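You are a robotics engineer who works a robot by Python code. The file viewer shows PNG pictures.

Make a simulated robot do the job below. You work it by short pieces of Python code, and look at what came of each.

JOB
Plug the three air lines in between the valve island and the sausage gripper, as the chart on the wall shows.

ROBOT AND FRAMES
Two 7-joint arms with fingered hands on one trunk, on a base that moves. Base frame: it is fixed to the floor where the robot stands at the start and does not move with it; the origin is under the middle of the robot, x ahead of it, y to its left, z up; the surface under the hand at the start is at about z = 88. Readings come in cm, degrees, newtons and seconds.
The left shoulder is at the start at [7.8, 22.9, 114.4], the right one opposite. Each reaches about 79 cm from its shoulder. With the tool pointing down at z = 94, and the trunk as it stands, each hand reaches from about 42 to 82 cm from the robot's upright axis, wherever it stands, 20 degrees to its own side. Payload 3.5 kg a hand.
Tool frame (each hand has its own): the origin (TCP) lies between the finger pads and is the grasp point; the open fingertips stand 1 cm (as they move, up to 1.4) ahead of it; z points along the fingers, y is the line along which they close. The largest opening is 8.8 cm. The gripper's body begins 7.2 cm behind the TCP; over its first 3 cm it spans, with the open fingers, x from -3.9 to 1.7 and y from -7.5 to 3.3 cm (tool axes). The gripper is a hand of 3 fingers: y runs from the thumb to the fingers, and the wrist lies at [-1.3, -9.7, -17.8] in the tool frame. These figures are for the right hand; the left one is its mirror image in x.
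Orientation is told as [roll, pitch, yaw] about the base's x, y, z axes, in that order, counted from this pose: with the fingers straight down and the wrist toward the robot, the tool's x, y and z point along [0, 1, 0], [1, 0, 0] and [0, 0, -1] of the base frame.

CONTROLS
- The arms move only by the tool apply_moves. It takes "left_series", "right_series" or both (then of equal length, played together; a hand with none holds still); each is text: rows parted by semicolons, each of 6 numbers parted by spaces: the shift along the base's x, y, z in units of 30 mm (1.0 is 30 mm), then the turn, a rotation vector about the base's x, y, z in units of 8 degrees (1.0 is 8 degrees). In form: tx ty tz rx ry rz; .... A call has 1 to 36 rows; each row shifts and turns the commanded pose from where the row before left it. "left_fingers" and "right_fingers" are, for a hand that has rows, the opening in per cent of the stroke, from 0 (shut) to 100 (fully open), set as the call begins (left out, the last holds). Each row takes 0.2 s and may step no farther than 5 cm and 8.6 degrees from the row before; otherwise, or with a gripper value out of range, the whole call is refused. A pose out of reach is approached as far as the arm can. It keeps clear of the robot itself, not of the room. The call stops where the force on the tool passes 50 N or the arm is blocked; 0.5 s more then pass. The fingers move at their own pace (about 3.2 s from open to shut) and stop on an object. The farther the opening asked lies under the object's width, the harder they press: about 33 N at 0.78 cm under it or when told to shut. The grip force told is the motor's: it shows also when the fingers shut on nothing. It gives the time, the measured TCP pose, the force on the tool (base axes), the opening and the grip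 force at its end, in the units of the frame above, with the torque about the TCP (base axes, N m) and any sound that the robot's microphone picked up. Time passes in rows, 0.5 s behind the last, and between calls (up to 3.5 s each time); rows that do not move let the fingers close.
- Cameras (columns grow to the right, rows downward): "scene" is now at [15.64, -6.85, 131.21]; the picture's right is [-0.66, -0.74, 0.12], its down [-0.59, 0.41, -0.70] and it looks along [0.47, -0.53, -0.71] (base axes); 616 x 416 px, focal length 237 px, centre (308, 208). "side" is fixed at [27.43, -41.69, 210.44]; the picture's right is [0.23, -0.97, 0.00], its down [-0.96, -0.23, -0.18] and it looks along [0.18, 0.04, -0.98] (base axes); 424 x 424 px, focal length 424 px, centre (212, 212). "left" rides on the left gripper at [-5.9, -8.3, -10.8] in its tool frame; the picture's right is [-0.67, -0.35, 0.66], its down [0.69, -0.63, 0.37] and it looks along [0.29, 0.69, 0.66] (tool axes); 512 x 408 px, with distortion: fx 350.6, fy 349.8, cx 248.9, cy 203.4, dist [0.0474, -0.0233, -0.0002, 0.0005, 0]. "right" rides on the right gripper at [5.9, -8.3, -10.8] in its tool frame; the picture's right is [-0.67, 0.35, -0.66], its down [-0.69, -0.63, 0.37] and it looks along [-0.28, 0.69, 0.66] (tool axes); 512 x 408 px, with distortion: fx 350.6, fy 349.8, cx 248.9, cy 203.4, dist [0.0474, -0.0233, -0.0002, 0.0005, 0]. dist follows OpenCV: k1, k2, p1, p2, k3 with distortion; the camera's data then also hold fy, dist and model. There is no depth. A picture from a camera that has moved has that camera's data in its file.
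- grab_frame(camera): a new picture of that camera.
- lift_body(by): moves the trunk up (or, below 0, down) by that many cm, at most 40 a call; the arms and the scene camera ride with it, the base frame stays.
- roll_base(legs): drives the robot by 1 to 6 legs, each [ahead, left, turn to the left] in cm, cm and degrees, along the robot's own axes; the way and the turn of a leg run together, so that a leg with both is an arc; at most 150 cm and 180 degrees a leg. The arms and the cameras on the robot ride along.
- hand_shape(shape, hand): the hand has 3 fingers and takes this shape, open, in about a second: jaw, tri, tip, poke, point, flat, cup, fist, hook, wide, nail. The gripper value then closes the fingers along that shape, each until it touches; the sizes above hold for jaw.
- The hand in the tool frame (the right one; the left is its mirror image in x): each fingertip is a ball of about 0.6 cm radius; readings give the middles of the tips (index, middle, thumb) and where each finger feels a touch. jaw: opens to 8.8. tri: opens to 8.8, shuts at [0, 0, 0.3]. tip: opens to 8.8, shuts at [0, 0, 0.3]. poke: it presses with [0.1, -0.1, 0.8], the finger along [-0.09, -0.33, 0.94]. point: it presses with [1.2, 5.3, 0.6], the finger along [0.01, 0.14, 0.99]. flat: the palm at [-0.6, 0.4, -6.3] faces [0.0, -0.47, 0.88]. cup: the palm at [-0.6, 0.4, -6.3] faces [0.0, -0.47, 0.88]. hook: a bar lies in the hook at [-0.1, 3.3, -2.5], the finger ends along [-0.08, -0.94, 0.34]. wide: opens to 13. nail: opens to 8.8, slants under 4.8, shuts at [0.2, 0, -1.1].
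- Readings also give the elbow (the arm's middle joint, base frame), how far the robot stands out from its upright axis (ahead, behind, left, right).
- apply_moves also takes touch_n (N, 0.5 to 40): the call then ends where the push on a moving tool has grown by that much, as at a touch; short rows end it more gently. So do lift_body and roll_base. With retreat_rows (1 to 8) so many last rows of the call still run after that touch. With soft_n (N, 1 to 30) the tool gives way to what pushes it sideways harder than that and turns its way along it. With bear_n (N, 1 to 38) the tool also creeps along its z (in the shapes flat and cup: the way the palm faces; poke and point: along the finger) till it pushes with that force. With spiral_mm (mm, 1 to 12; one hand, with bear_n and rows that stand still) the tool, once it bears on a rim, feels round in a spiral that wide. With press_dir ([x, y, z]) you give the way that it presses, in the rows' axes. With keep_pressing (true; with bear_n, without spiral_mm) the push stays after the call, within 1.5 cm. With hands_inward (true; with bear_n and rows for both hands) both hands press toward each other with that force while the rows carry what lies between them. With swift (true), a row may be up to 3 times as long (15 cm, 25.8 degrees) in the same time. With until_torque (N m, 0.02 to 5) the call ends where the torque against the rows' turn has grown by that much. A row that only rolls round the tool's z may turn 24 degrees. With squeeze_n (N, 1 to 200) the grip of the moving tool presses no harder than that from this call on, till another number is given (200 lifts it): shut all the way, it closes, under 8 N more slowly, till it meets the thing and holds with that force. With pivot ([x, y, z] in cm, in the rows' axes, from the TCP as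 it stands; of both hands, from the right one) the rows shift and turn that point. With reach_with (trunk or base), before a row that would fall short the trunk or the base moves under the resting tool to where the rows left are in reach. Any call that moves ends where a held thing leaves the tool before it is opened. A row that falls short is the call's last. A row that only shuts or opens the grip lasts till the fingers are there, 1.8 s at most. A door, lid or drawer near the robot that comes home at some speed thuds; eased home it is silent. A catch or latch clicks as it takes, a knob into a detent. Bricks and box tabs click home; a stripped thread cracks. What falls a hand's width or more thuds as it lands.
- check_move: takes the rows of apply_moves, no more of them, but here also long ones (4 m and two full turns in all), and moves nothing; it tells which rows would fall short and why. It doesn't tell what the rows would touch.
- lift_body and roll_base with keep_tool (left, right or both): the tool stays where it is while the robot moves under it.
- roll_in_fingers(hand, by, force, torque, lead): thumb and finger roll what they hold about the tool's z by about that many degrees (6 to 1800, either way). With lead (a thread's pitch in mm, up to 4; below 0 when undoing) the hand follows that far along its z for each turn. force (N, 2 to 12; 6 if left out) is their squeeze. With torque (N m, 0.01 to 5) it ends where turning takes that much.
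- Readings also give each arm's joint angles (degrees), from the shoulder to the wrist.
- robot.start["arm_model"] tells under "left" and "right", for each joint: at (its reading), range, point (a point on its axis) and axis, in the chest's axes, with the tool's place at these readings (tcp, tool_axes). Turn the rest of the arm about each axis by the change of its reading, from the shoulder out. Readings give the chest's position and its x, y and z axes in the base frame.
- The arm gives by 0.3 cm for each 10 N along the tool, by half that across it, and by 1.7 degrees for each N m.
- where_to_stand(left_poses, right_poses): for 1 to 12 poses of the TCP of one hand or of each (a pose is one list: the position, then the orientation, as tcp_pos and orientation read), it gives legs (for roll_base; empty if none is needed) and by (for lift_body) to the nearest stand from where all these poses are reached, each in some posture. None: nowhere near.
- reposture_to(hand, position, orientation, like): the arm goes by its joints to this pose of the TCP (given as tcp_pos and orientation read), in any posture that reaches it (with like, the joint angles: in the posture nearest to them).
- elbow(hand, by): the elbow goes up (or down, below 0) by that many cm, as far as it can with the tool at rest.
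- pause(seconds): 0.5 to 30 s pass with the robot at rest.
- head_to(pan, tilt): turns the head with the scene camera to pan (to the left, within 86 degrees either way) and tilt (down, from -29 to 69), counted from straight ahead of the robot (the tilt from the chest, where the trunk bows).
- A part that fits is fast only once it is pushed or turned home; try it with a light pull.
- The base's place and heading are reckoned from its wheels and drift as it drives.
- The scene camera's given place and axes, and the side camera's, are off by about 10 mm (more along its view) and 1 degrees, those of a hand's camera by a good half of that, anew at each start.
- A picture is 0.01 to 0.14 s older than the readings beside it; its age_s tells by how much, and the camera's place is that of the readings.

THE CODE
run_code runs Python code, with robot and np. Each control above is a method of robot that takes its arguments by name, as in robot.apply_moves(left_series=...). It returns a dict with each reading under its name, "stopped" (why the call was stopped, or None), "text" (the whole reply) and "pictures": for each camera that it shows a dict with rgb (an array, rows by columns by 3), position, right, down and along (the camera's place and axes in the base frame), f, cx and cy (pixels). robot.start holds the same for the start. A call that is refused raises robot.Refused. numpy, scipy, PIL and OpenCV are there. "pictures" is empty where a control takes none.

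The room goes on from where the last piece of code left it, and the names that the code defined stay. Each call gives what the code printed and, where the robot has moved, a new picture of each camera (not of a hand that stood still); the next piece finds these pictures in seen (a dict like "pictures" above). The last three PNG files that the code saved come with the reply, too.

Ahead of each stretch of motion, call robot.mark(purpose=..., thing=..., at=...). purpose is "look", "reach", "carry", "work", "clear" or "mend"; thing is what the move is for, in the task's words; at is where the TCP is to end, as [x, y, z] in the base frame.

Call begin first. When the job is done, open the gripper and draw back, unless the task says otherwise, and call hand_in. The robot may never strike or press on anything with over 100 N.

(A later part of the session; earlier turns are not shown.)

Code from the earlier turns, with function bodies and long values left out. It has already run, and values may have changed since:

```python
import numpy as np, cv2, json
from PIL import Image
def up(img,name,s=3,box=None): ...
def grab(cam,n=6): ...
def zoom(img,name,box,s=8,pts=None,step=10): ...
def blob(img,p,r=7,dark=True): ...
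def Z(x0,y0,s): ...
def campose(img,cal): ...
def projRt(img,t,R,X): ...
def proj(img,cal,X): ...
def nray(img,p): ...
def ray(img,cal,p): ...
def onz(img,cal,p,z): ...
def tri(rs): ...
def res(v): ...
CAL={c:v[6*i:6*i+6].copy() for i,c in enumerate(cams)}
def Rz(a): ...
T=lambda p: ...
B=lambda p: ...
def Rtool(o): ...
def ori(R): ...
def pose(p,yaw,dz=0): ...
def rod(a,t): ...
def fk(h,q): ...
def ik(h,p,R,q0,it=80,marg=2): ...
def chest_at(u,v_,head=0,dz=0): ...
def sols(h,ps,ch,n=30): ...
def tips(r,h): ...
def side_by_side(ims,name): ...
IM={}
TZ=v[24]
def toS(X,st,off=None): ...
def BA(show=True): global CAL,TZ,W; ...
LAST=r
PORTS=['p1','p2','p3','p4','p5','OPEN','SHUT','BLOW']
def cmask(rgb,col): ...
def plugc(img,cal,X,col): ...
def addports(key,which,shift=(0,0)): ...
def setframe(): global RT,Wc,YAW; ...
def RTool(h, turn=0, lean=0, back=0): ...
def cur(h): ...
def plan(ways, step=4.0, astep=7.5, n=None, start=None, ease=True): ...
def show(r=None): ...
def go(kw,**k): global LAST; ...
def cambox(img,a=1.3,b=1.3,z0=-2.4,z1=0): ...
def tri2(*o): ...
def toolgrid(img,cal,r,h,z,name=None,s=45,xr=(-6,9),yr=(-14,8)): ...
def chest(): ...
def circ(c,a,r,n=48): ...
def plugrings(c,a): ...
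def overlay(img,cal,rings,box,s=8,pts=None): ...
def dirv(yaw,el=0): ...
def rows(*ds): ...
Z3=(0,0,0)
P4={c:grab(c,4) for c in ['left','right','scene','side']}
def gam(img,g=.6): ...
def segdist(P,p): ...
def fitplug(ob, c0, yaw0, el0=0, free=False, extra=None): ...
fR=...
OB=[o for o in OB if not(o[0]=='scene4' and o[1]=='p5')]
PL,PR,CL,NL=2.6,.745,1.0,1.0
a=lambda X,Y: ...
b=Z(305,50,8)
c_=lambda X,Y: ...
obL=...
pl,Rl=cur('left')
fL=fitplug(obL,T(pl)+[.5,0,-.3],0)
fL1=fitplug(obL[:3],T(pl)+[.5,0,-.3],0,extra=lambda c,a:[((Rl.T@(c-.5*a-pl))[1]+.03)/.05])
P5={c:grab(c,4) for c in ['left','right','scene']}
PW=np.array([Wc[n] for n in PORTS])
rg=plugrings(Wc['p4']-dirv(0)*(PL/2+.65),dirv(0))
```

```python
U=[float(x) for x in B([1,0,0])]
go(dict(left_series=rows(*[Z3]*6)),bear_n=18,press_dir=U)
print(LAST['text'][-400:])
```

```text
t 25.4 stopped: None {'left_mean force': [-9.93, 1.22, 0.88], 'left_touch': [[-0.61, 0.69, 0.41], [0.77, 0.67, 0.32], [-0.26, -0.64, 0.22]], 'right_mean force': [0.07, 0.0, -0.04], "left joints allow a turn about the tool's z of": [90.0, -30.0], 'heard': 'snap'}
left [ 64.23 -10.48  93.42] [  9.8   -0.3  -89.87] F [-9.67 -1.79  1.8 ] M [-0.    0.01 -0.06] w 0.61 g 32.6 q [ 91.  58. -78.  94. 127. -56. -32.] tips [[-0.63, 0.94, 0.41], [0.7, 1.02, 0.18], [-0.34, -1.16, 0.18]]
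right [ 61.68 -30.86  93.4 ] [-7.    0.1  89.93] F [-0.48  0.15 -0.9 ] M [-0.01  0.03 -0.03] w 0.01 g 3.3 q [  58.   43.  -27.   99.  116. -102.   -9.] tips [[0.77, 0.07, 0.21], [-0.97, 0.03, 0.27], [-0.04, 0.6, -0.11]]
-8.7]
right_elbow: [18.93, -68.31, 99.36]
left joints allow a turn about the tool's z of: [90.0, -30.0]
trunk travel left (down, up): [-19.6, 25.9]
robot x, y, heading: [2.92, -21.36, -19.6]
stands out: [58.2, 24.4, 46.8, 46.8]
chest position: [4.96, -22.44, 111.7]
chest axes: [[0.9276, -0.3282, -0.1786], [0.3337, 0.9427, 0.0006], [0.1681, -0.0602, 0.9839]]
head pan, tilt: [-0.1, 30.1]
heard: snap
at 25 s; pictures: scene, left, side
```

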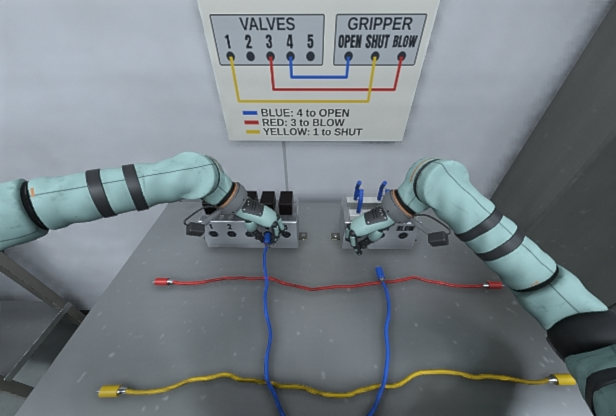

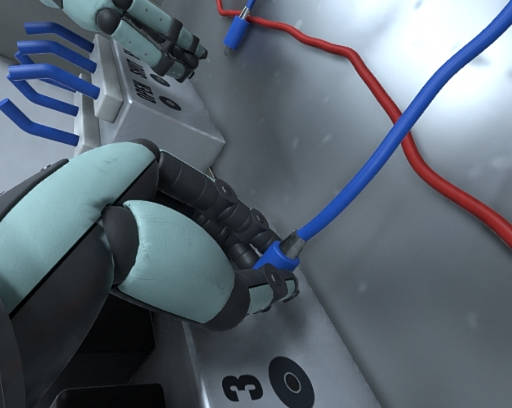

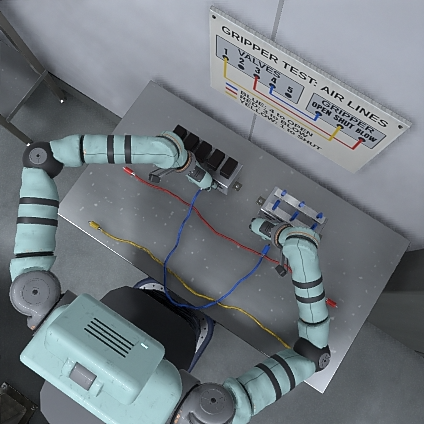

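```python
Pa=grab('left',3)
go(dict(left_series=rows((-.2,0,0),(-.2,0,0),Z3,Z3,Z3)))
Pb=grab('left',3)
side_by_side([zoom(gam(Pa),None,(220,215,330,408),6),zoom(gam(Pb),None,(220,215,330,408),6)],'a.png')
```

```text
t 26.5 stopped: None {'left_mean force': [-1.05, -0.51, 1.13], 'left_touch': [[-0.6, 0.6, 0.46], [0.78, 0.65, 0.25], [-0.11, -0.74, 0.21]], 'right_mean force': [0.17, 0.31, -0.1], "left joints allow a turn about the tool's z of": [90.0, -30.0]}
left [ 64.1  -10.45  93.23] [ 10.    -0.3  -89.57] F [ 0.07 -1.67  0.8 ] M [-0.04 -0.07  0.  ] w 0.6 g 33.4 q [ 91.  59. -78.  95. 126. -56. -31.] tips [[-0.63, 0.94, 0.41], [0.77, 1.05, 0.18], [-0.12, -1.09, 0.19]]
right [ 61.72 -30.83  93.38] [-7.    0.1  89.93] F [0.32 0.01 0.4 ] M [-0.04  0.04 -0.03] w 0.01 g 3.0 q [  58.   44.  -26.   99.  116. -102.   -8.] tips [[0.77, 0.07, 0.21], [-0.97, 0.03, 0.27], [-0.04, 0.6, -0.11]]
at 27 s; pictures: scene, side, a.png
```

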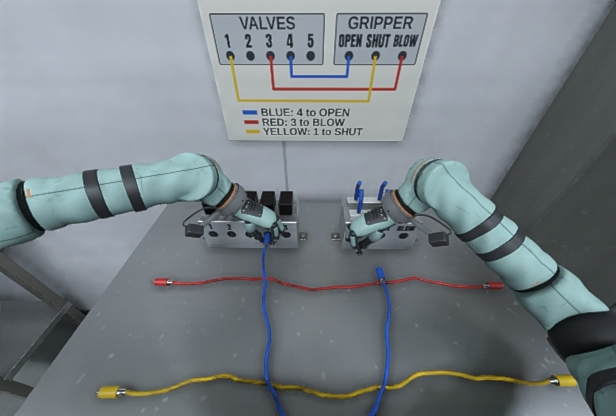

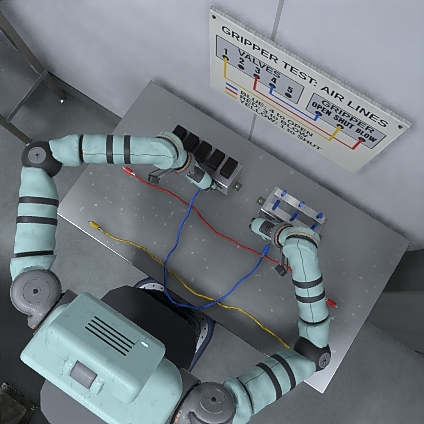

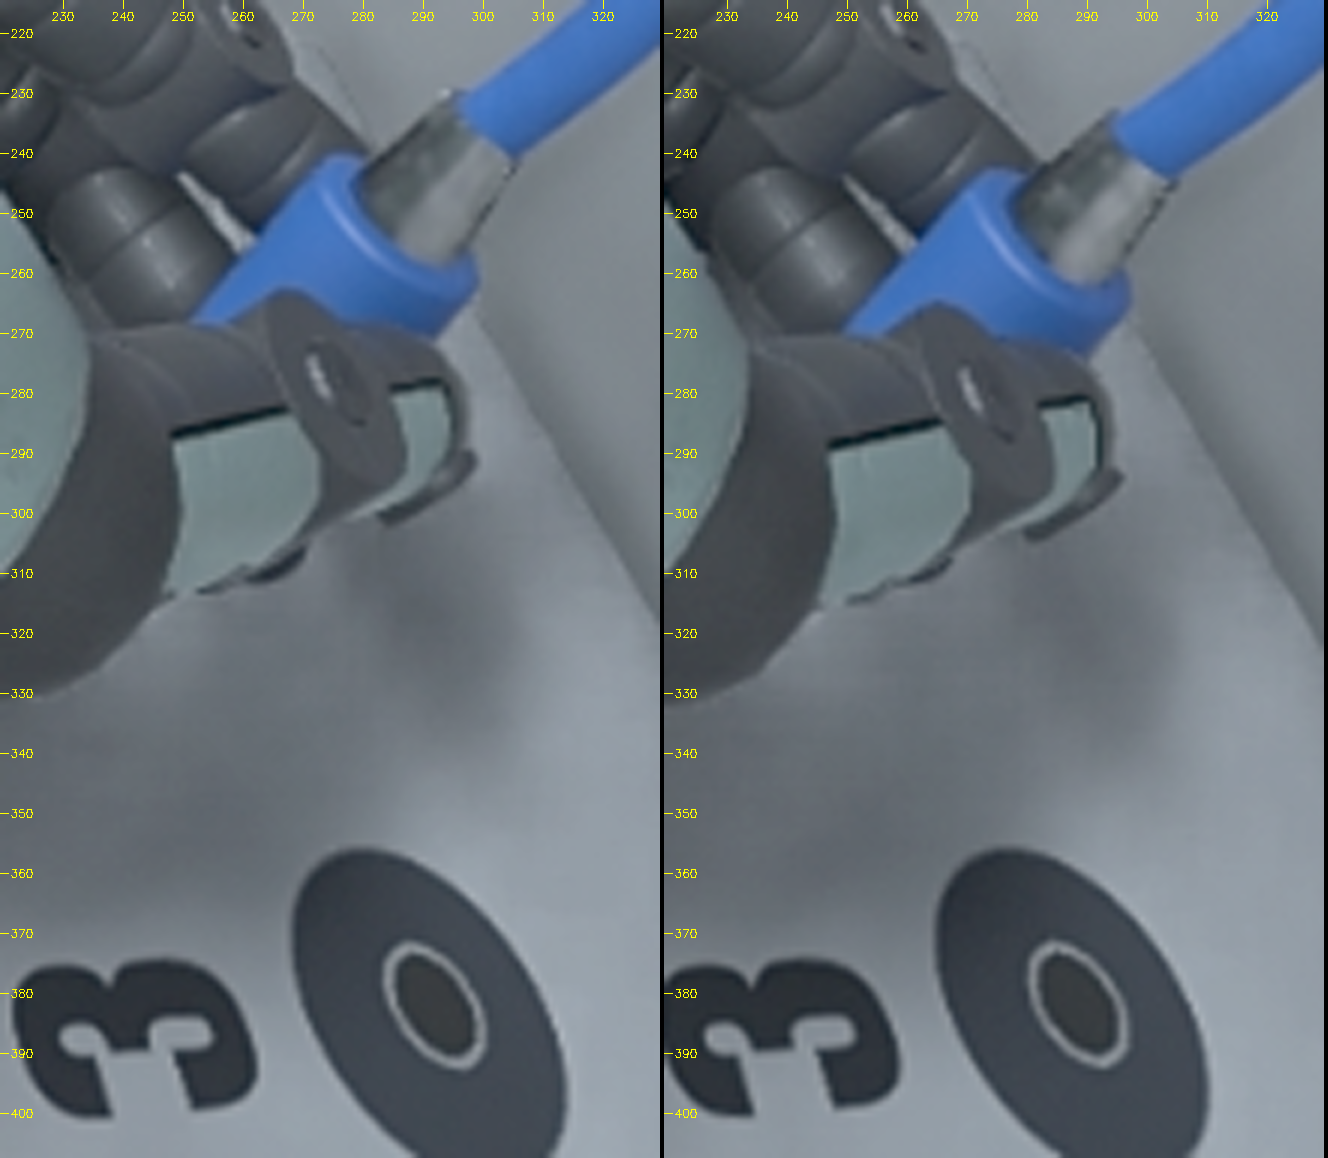

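```python
go(dict(left_series=rows((-.15,0,0),(-.15,0,0),Z3,Z3,Z3)))
```

```text
t 27.6 stopped: None {'left_mean force': [4.77, -1.68, 1.36], 'left_touch': [[-0.61, 0.74, 0.46], [0.79, 0.7, 0.31], [0.05, -0.8, 0.21]], 'right_mean force': [-0.31, 0.25, -0.08], "left joints allow a turn about the tool's z of": [90.0, -30.0]}
left [ 63.94 -10.39  93.13] [ 10.1   -0.4  -89.47] F [ 4.43 -0.21  2.2 ] M [ 0.03 -0.06  0.06] w 0.6 g 32.6 q [ 91.  59. -78.  96. 126. -55. -30.] tips [[-0.58, 0.9, 0.45], [0.83, 1.0, 0.27], [0.11, -1.06, 0.23]]
right [ 61.77 -30.81  93.35] [-7.    0.1  89.93] F [0.49 0.71 0.  ] M [0.01 0.04 0.01] w 0.01 g 2.6 q [  58.   44.  -26.  100.  116. -102.   -8.] tips [[0.95, -0.01, 0.28], [-0.97, 0.03, 0.27], [0.07, 0.53, -0.11]]
at 28 s; pictures: scene, side
```

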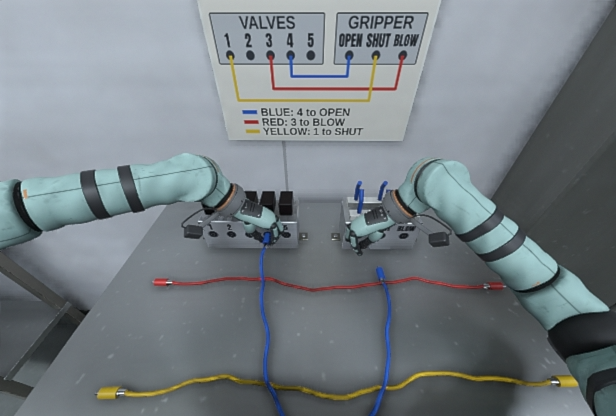

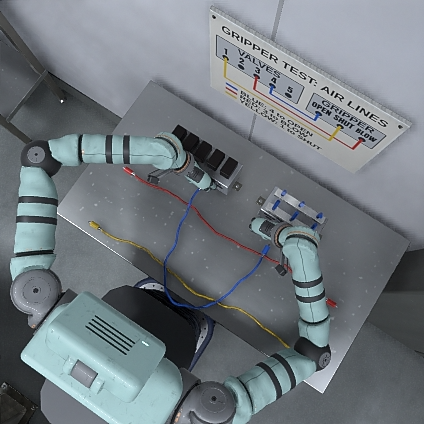

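```python
P6={c:grab(c,4) for c in ['left','right']}
def contour(img,cam,X,col,n=24):
    cal=CAL[cam];p=proj(img,cal,X);t,R=campose(img,cal);k=img['f']/((X-t)@R[:,2]);r=int(3*k);s=4
    x0=max(0,int(p[0])-r);y0=max(0,int(p[1])-r);a=img['rgb'][y0:y0+2*r,x0:x0+2*r]
    c=cmask(a,col)/(a.astype(np.float32).max(2)+25);c=cv2.resize(cv2.GaussianBlur(c,(0,0),.5),None,fx=s,fy=s,interpolation=cv2.INTER_CUBIC)
    m=(c>.55*np.percentile(c,96)+.45*np.percentile(c,40)).astype(np.uint8);kk=int(.3*k*s)|1
    m=cv2.morphologyEx(m,cv2.MORPH_OPEN,cv2.getStructuringElement(cv2.MORPH_ELLIPSE,(kk,kk)))
    cs,_=cv2.findContours(m,cv2.RETR_EXTERNAL,cv2.CHAIN_APPROX_NONE);q=(float((p[0]-x0)*s),float((p[1]-y0)*s))
    K=max(cs,key=lambda z:cv2.pointPolygonTest(z,q,True));H=cv2.convexHull(K)
    K=np.array([z[0] for z in K if cv2.pointPolygonTest(H,(float(z[0,0]),float(z[0,1])),True)<.6*s])
    K=K[np.linspace(0,len(K)-1,n).astype(int)];return (K+.5)/s+[x0-.5,y0-.5]
cs={c:contour(P6[c],c,B(fR[:3]),'b') for c in P6}
fR=fitplug([(P6[c],c,'hull',cs[c],1) for c in P6],fR[:3],0,-4)
rg=plugrings(B(fR[:3]),dirv(*fR[3:5]))
side_by_side([overlay(P6['right'],CAL['right'],rg,(0,200,160,408),5,cs['right']),overlay(P6['left'],CAL['left'],rg,(200,0,300,80),8,cs['left'])],'a.png')
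m=cmask(P6['right']['rgb'],'r')
for y in range(200,360,15):
    xs=np.where(m[y,:160]>45)[0]
    if len(xs): print(T(onz(P6['right'],CAL['right'],(xs.mean(),y),TZ+.3)),len(xs))
```

```text
fit [ 58.39 -35.38  88.62   1.67  -1.95] sd [0.01 0.01 0.02 0.59 1.52] res [ 1.  -0.   0.   0.   0.3  0.3  0.4  0.4 -0.1 -0.3 -0.4  0.   0.6  0.4  0.5  0.6  0.3  0.6  0.7  0.8  0.2  0.7  0.4  1.2 -0.  -1.  -0.  -0.1  0.   0.1  0.1
 -0.1  0.2  0.1  0.6 -0.2 -0.1 -0.1 -0.2  0.3  0.4  0.2  0.3  0.1 -0.  -0.2 -0.2  0.1]
[ 55.68 -30.06  88.16] 16
[ 55.84 -30.91  88.16] 16
[ 56.   -31.7   88.16] 18
[ 56.13 -32.45  88.16] 19
[ 56.22 -33.18  88.16] 20
[ 56.3  -33.87  88.16] 20
[ 56.41 -34.48  88.16] 19
[ 56.47 -35.7   88.16] 3
[ 56.75 -36.08  88.16] 12
[ 56.97 -36.49  88.16] 2
at 28 s; pictures: a.png
```

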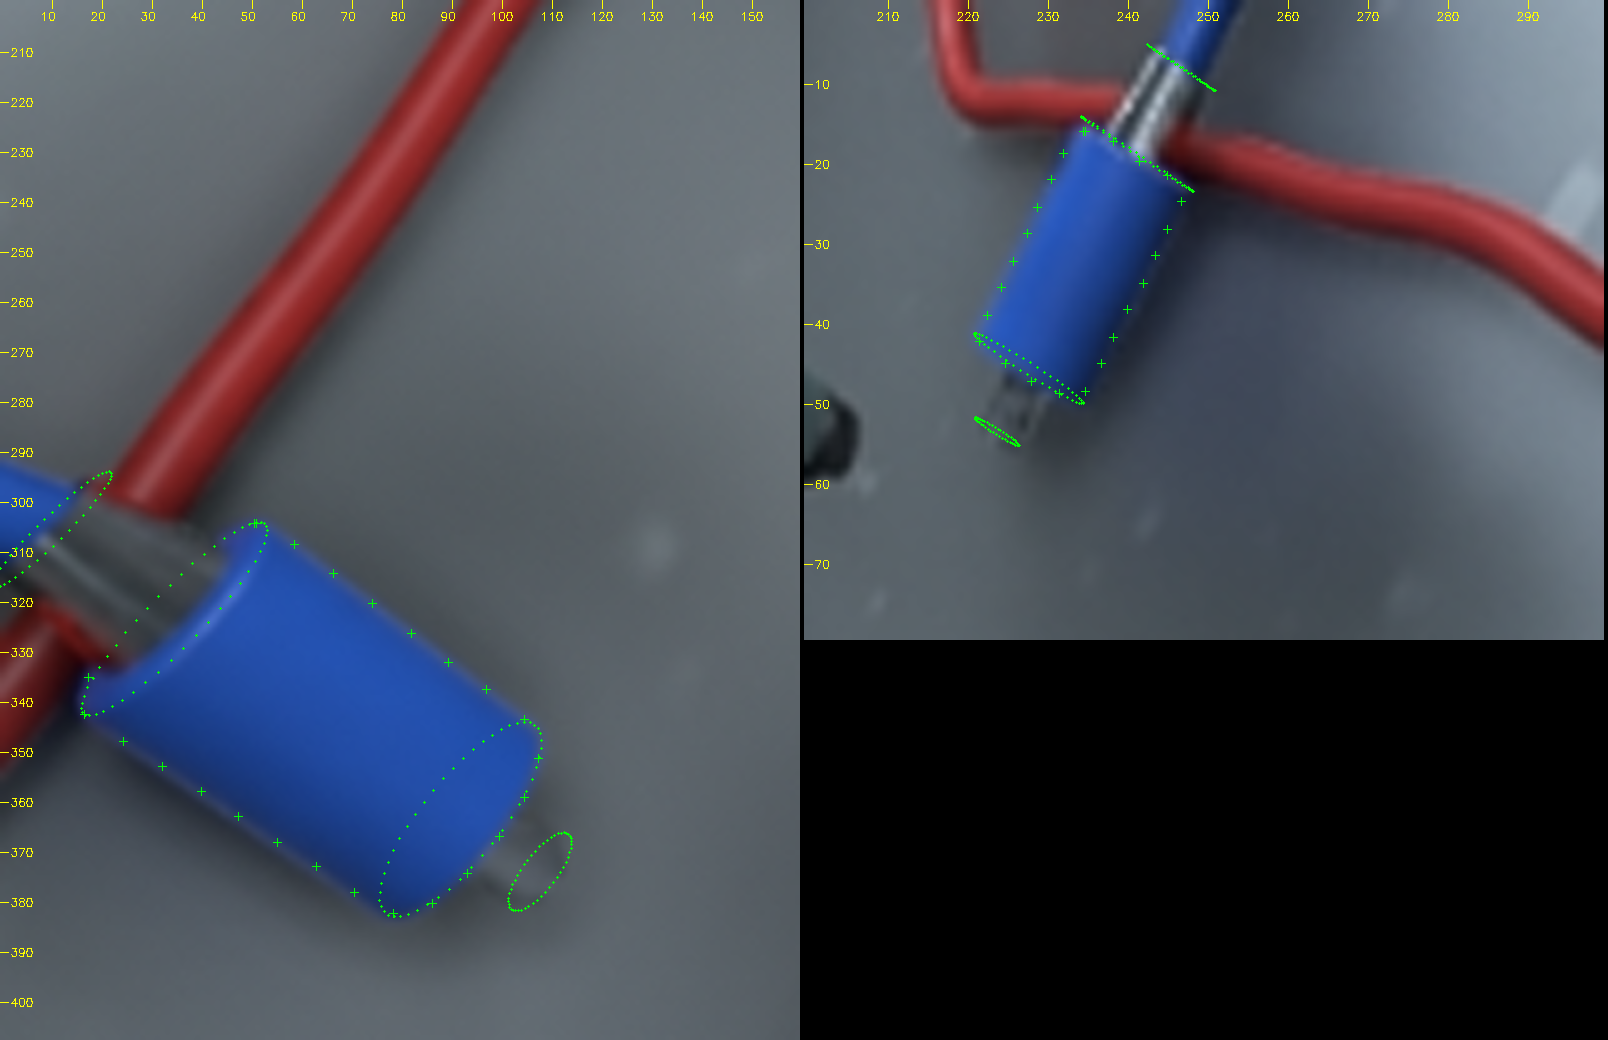

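```python
gR=np.array([fR[0]-.40,fR[1]+.07,88.85]);RR=RTool('right',91.5,8,0)
kr=plan({'right':[(gR+[.6,.8,3.6],RR),(gR+[0,0,1.8],RR)]},n=9)
robot.mark(purpose='mend',thing='blue air line plug that slipped',at=[float(x) for x in B(gR)])
go(dict(left_series=rows((.25,0,0),Z3,Z3,Z3,Z3,(-.2,0,.6),(-.7,0,1.6),(-1.1,.3,1.8),(-.7,.4,.8)),**kr),left_fingers=33,right_fingers=31)
```

```text
t 29.8 stopped: None {"left joints allow a turn about the tool's z of": [70.0, -130.0], "right joints allow a turn about the tool's z of": [110.0, -220.0]}
left [61.37 -9.51 97.87] [  9.9   -0.4  -89.67] F [0.63 0.02 0.1 ] M [-0.02 -0.03 -0.01] w 3.1 g 0.0 q [ 95.  65. -76. 103. 129. -58. -25.] tips [[-0.49, 2.01, 0.34], [1.0, 2.13, 0.39], [0.03, -2.14, 0.22]]
right [ 57.79 -35.29  90.58] [-8.1   0.   91.43] F [ 0.3   0.64 -0.1 ] M [ 0.   -0.01  0.02] w 2.84 g 0.1 q [  47.   50.  -22.  109.  116. -100.  -13.] tips [[0.51, 1.96, 0.25], [-0.94, 1.96, 0.31], [-0.05, -2.05, 0.21]]
at 30 s; pictures: scene, right, left, side
```

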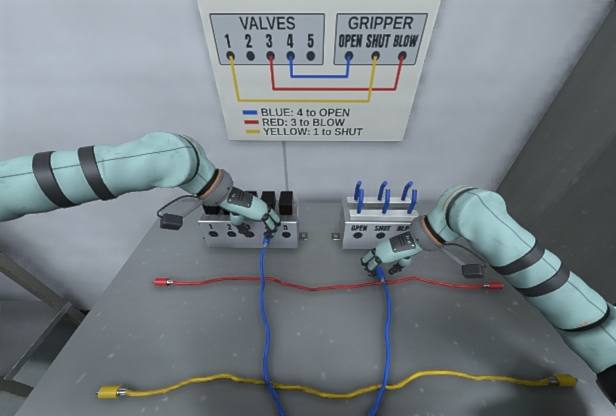

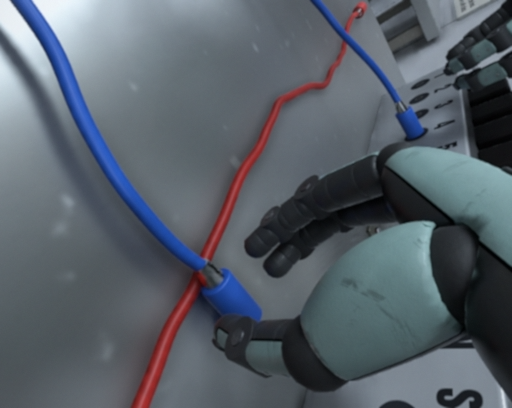

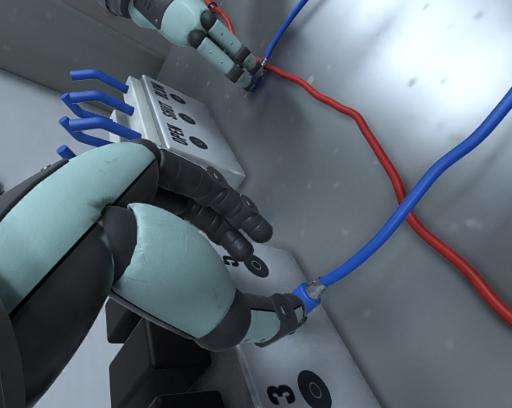

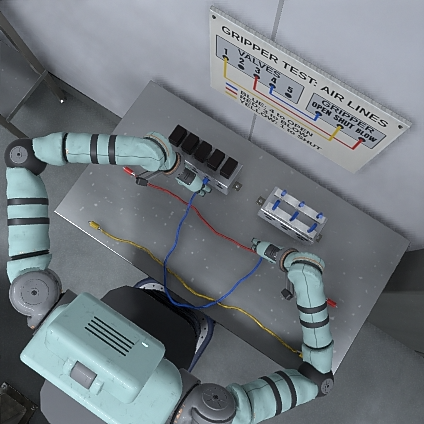

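```python
P7={c:grab(c,3) for c in ['left','right']}
IM['left7']=dict(P7['left'],cam='left',stand=1)
addports('left7',['OPEN','SHUT','BLOW'])
go(dict(right_series=rows((.1,0,-.5),(.06,0,-.5),(0,0,-.4),(0,0,-.2),(0,0,-.12),(0,0,-.1),(0,0,-.08),Z3,Z3)),touch_n=4)
```

```text
left7 OPEN [197.91 142.24] [-0.02  0.13] [ 7.05 21.45]
left7 SHUT [186.25 118.13] [0.38 0.18] [ 5.78 19.94]
left7 BLOW [176.47  98.09] [0.86 0.34] [ 4.82 18.45]
t 31.6 stopped: stopped in row 6 (right hand): the force on the tool changed by as much as was asked; the commanded pose now lies on the row's line, as far along as the tool got {'right_touch': [[0.85, 2.02, 1.06], None, None], "right joints allow a turn about the tool's z of": [120.0, -220.0], 'stopped in row 6 (right hand)': "the force on the tool changed by as much as was asked; the commanded pose now lies on the row's line, as far along as the tool got"}
left [61.38 -9.52 97.83] [  9.9   -0.3  -89.67] F [ 1.28  0.57 -0.5 ] M [0.03 0.04 0.  ] w 3.1 g 0.1 q [ 95.  65. -76. 103. 129. -59. -25.] tips [[-0.49, 2.01, 0.34], [1.0, 2.13, 0.39], [0.03, -2.14, 0.22]]
right [ 58.08 -35.29  89.11] [-8.1  -0.1  91.33] F [0.09 0.03 2.  ] M [0.05 0.01 0.  ] w 2.9 g 0.1 q [ 46.  49. -22. 108. 115. -99. -16.] tips [[0.46, 1.94, 0.35], [-0.94, 1.96, 0.31], [-0.05, -2.05, 0.21]]
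at 32 s; pictures: scene, right, side
```

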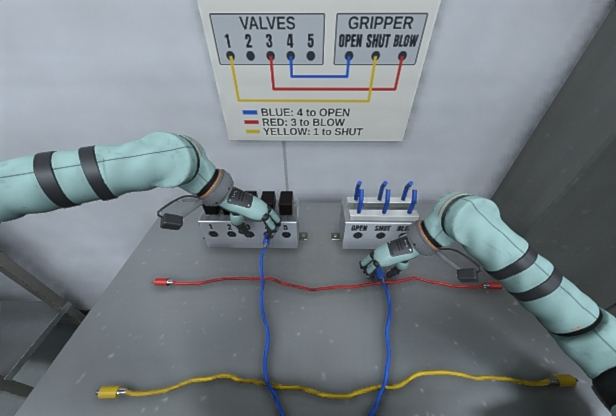

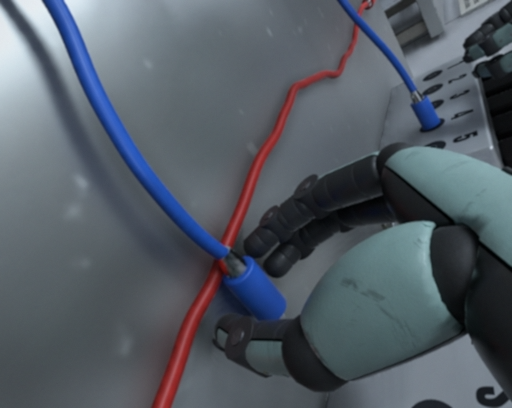

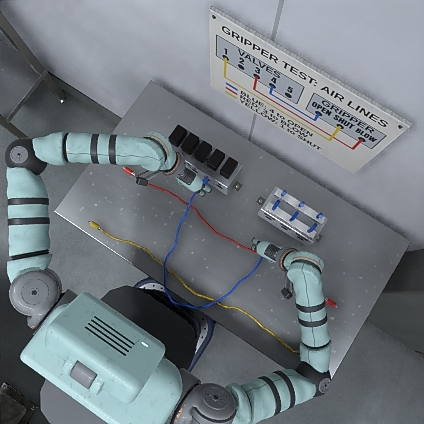

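```python
go(dict(right_series=rows((-.05,0,-.2),*[Z3]*5)),right_fingers=0,squeeze_n=20)
P8={c:grab(c,3) for c in ['left','right']}
rg=plugrings(B(fR[:3]),dirv(*fR[3:5]))
side_by_side([overlay(gam(P8['right']),CAL['right'],rg,(200,225,305,350),8),overlay(gam(P8['left']),CAL['left'],rg,(220,40,300,120),10)],'a.png')
```

```text
t 33.2 stopped: None {'left_mean force': [-0.08, -0.19, 0.0], 'right_mean force': [1.0, 2.19, 7.13], 'right_touch': [[0.87, 0.87, 1.01], None, [-0.03, -1.19, 0.19]], "right joints allow a turn about the tool's z of": [150.0, -220.0]}
left [61.33 -9.47 97.96] [ 10.1   -0.3  -89.67] F [-0.49  0.46 -0.9 ] M [ 0.01 -0.02  0.  ] w 3.1 g 0.1 q [ 95.  65. -76. 103. 129. -59. -25.] tips [[-0.49, 2.01, 0.34], [1.0, 2.13, 0.39], [0.03, -2.14, 0.22]]
right [ 57.85 -35.05  89.26] [-8.2  -0.4  91.33] F [0.91 3.09 7.4 ] M [ 0.08  0.05 -0.03] w 1.07 g 13.4 q [ 46.  49. -22. 108. 115. -98. -16.] tips [[0.44, 0.76, 0.49], [-0.86, 1.11, 0.31], [-0.04, -1.79, 0.26]]
at 33 s; pictures: scene, right, side, a.png
```

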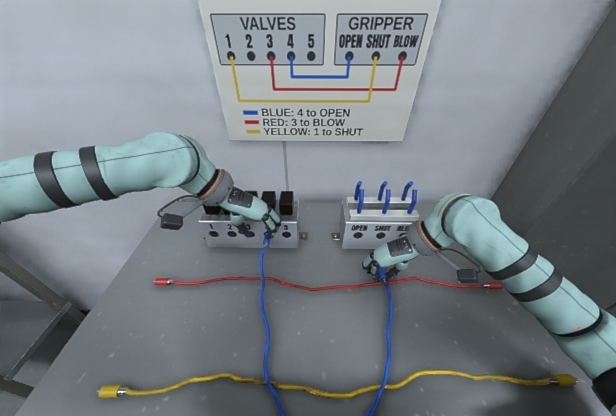

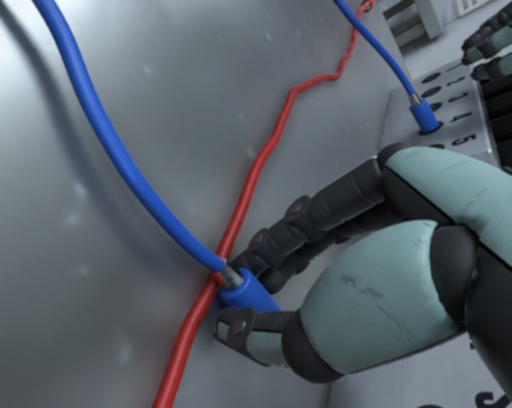

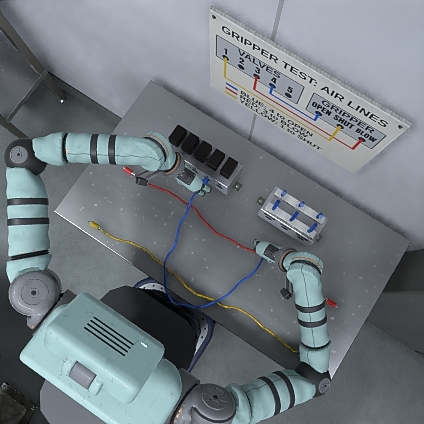

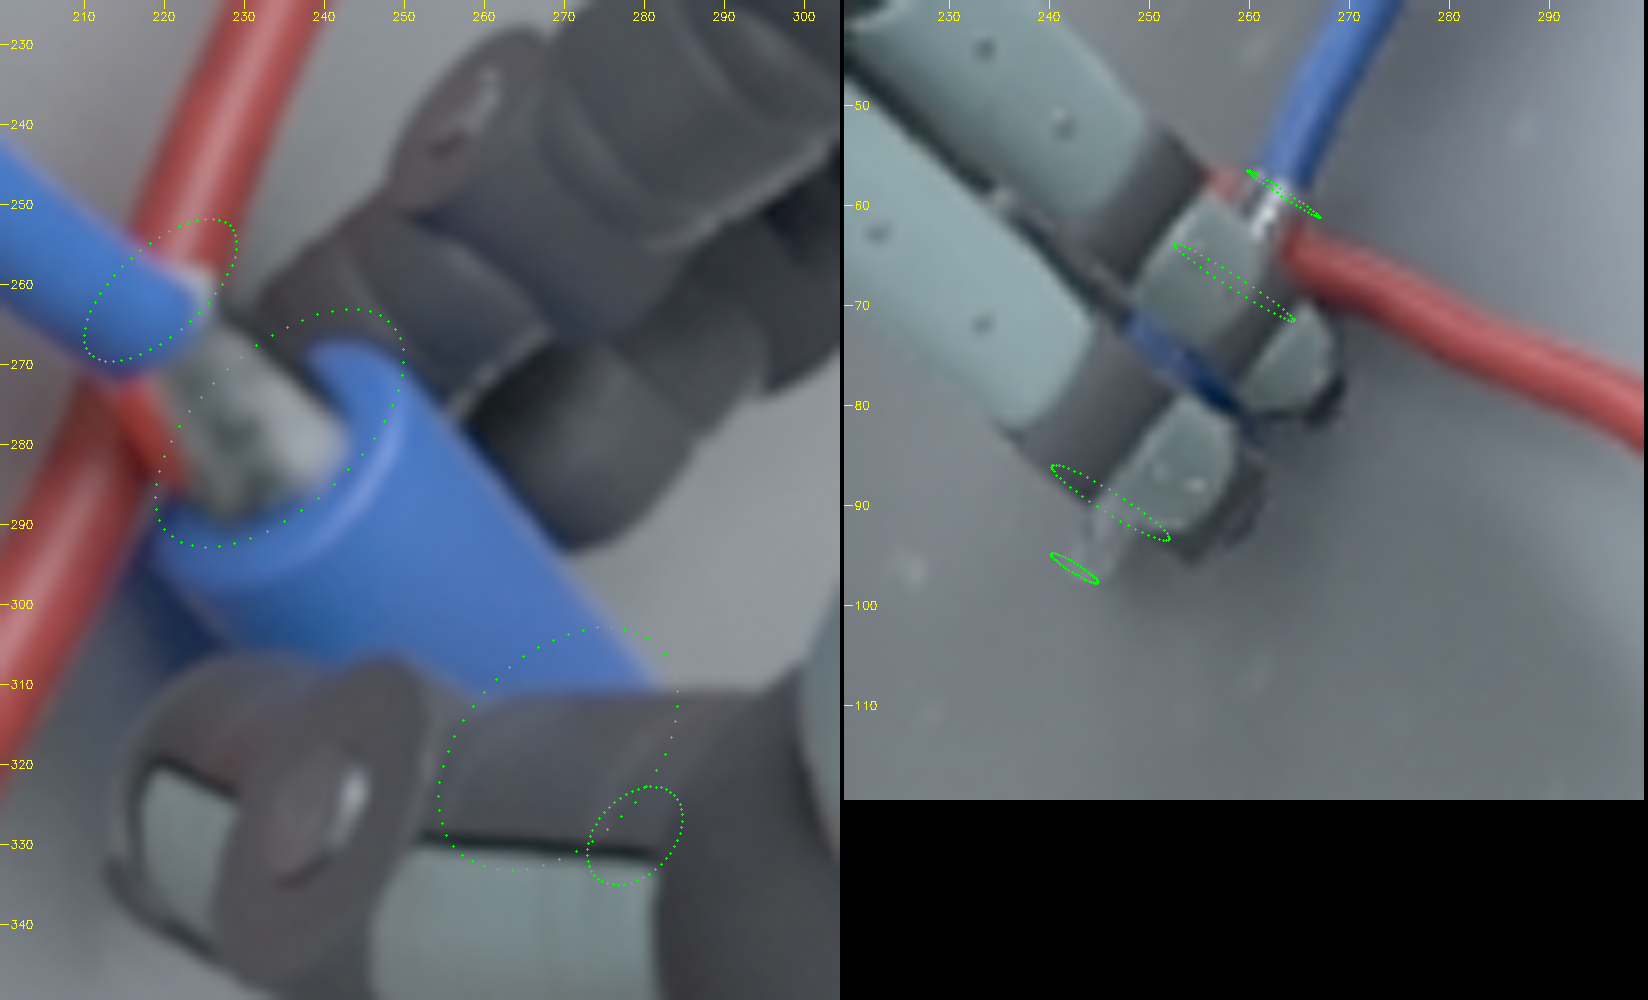

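```python
LAST=robot.pause(seconds=.5);show()
P8={c:grab(c,3) for c in ['left','right','scene']}
side_by_side([overlay(gam(P8['right']),CAL['right'],rg,(200,225,305,350),7),overlay(gam(P8['scene']),CAL['scene'],rg,(355,245,410,295),16)],'a.png')
```

```text
t 33.7 stopped: None {'left_mean force': [-0.32, 0.56, 0.06], 'right_mean force': [-0.17, 1.29, 6.39], 'right_touch': [[0.48, 0.49, 0.45], [-1.03, 0.48, 0.26], [-0.06, -1.06, 0.1]]}
left [61.32 -9.53 97.98] [ 10.    -0.3  -89.77] F [-0.34  0.94 -0.6 ] M [-0.02 -0.02  0.02] w 3.1 g 0.0 q [ 95.  65. -76. 103. 129. -59. -25.] tips [[-0.49, 2.01, 0.34], [1.0, 2.13, 0.39], [0.03, -2.14, 0.22]]
right [ 57.93 -35.17  89.13] [-8.2  -0.3  91.33] F [-1.79  0.84  4.9 ] M [0.04 0.06 0.01] w 0.9 g 19.5 q [ 45.  49. -22. 108. 115. -99. -16.] tips [[0.45, 0.72, 0.31], [-0.99, 0.99, 0.13], [0.05, -1.34, 0.22]]
at 34 s; pictures: scene, side, a.png
```

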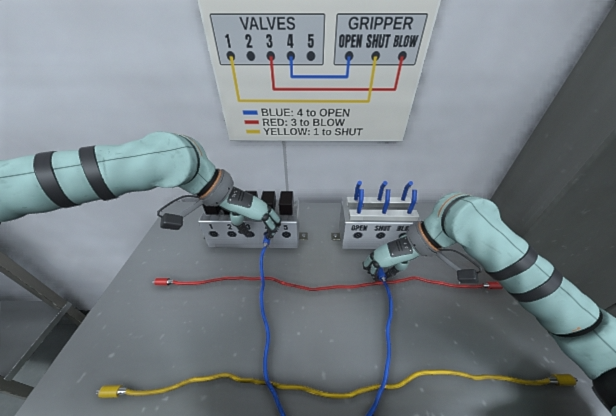

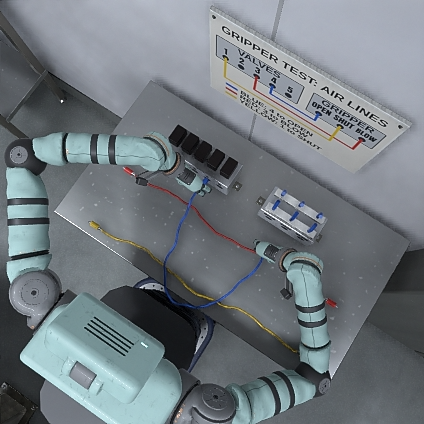

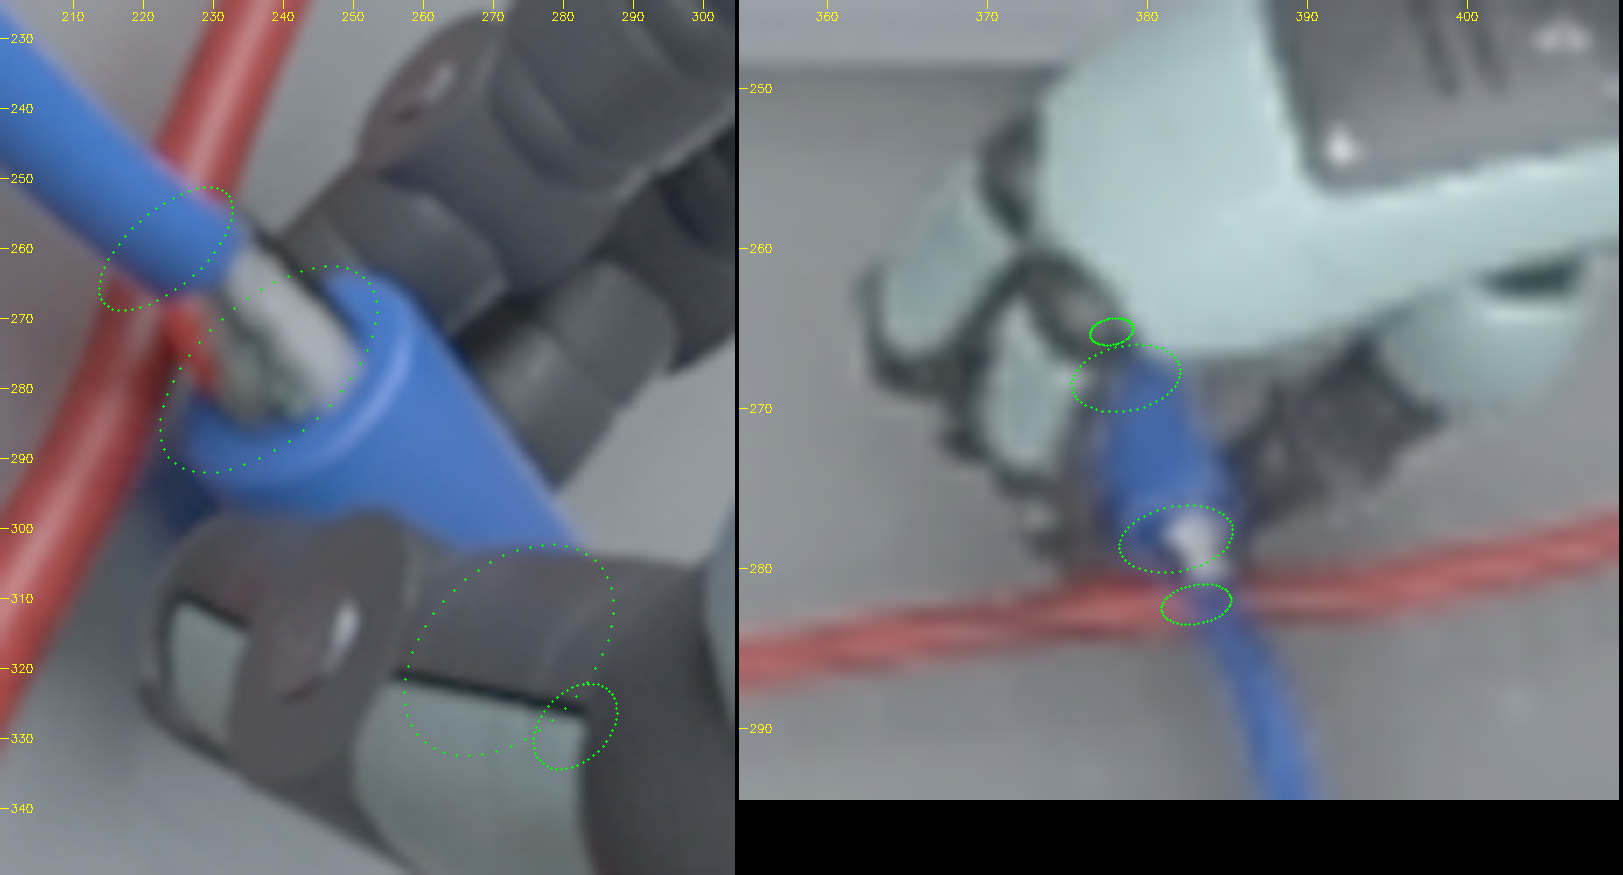

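```python
pO=T(Wc['OPEN']);RR=RTool('right',90,10,0)
robot.mark(purpose='carry',thing='blue air line to OPEN',at=[float(x) for x in B(pO+[-4.3,.25,.35])])
go(plan({'right':[((58.3,-34.6,91.3),RR),(pO+[-4.3,.25,.35],RR)]},step=1.6))
P9={c:grab(c,4) for c in ['left','right','scene']}
pr,Rr=cur('right');PW=np.array([Wc[n] for n in PORTS])
rg=plugrings(pr+B([.5,-.25,-.35]),dirv(0))
def look(P,h,rg,name='a.png',s=8):
    o='left' if h=='right' else 'right';out=[];c=np.mean(rg[:2],axis=(0,1))
    for cam,rad,sc in((h,(42,52),8),(o,(36,52),8),('scene',(15,21),20)):
        p=np.round(proj(P[cam],CAL[cam],c)/5).astype(int)*5;box=(p[0]-rad[0],max(0,p[1]-rad[1]),p[0]+rad[0],p[1]+rad[1])
        out.append((cam,box,sc))
    ims=[overlay(gam(P[cam]),CAL[cam],rg,box,sc,proj(P[cam],CAL[cam],PW)) for cam,box,sc in out]
    side_by_side(ims,name);off=np.r_[0,np.cumsum([i.shape[1]+4 for i in ims])];print(out,off)
    return {cam:(lambda X,Y,b=box,s=sc,o=off[i]:np.array(((X-o)/s+b[0]-.5,Y/s+b[1]-.5))) for i,(cam,box,sc) in enumerate(out)}
px=look(P9,'right',rg)
```

```text
t 35.4 stopped: None {'right_touch': [[0.25, 0.41, 0.27], [-0.89, 0.51, 0.22], [-0.02, -0.93, 0.04]], "right joints allow a turn about the tool's z of": [110.0, -230.0]}
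left [61.24 -9.62 97.9 ] [  9.9   -0.3  -89.77] F [ 0.11 -0.6  -0.4 ] M [-0.   -0.02 -0.02] w 3.1 g 0.1 q [ 95.  65. -76. 103. 129. -59. -25.] tips [[-0.49, 2.01, 0.34], [1.0, 2.13, 0.39], [0.03, -2.14, 0.22]]
right [ 61.67 -30.79  92.91] [-9.7   0.5  90.13] F [ 0.23 -0.34 -0.8 ] M [ 0.01 -0.01 -0.02] w 0.87 g 13.9 q [ 57.  45. -27. 102. 113. -99. -10.] tips [[0.45, 0.72, 0.31], [-0.96, 0.87, 0.32], [-0.02, -1.38, 0.16]]
[('right', (np.int64(213), np.int64(248), np.int64(297), np.int64(352)), 8), ('left', (np.int64(179), np.int64(63), np.int64(251), np.int64(167)), 8), ('scene', (np.int64(345), np.int64(229), np.int64(375), np.int64(271)), 20)] [   0  676 1256 1860]
at 35 s; pictures: scene, right, side, a.png
```

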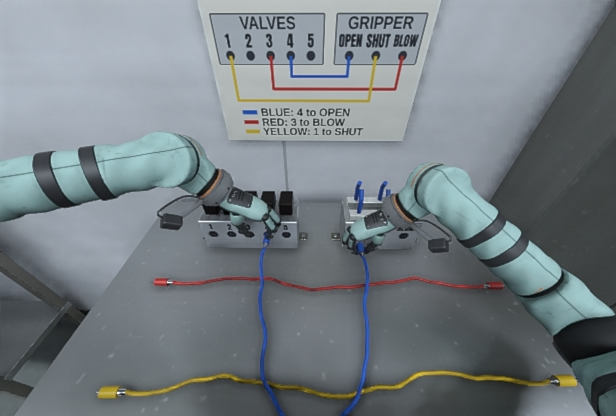

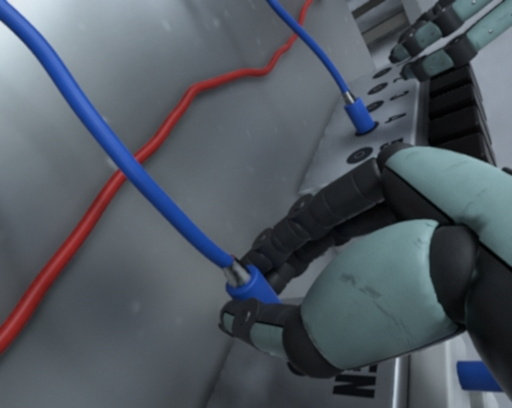

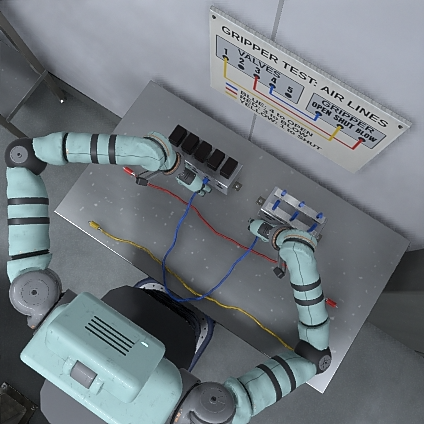

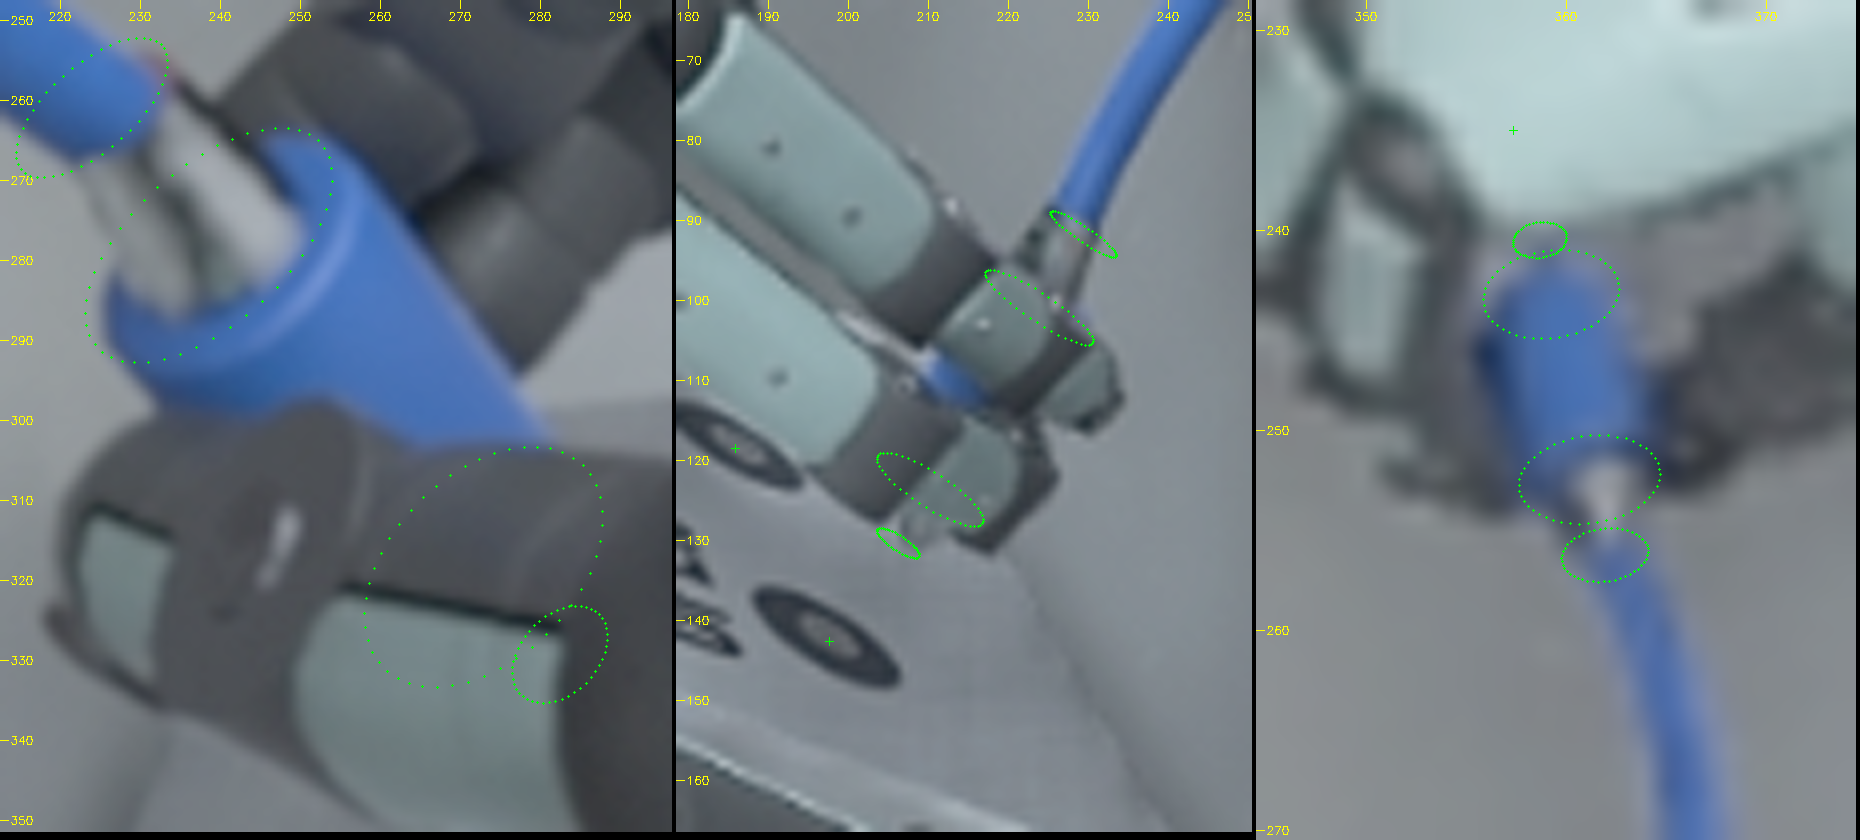

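```python
def mk(P,px,spec): return [(P[c],c,k,[px[c](*p) for p in pts],s) for c,k,pts,s in spec]
ob=mk(P9,px,[('right','hull',[(550,432),(470,305),(375,178),(335,138),(292,127),(103,310),(112,352),(158,408)],.7),('right','rear',[(352,215),(315,300),(240,362),(160,375)],1.5),('right','collar',[(118,122)],1.2),
('left','collar',[(1072,225)],.8),('left','nipple',[(908,556)],1.),('scene','hull',[(1555,260),(1632,340)],.5),('scene','collar',[(1612,550)],.7)])
f=fitplug(ob,T(pr)+[.5,-.25,-.35],0)
print('tool',Rr.T@(B(f[:3])-pr),'tip',f[:3]+T(dirv(*f[3:5]))*2.3,pO)
px=look(P9,'right',plugrings(B(f[:3]),dirv(*f[3:5])))
```

```text
fit [ 62.17 -31.04  92.61   2.24  -5.09] sd [0.03 0.03 0.04 1.03 1.  ] res [ 1.  -1.2 -1.3 -0.5 -0.3  0.5 -0.6 -0.8  0.4 -0.4 -0.8 -0.4  0.4 -0.9 -1.2 -0.4 -0.5  1.   1.  -0.2  0.3 -0.7]
tool [-0.43 -0.25  0.38] tip [ 64.46 -30.95  92.4 ] [ 65.78 -30.94  92.75]
[('right', (np.int64(213), np.int64(248), np.int64(297), np.int64(352)), 8), ('left', (np.int64(179), np.int64(58), np.int64(251), np.int64(162)), 8), ('scene', (np.int64(345), np.int64(229), np.int64(375), np.int64(271)), 20)] [   0  676 1256 1860]
at 35 s; pictures: a.png
```

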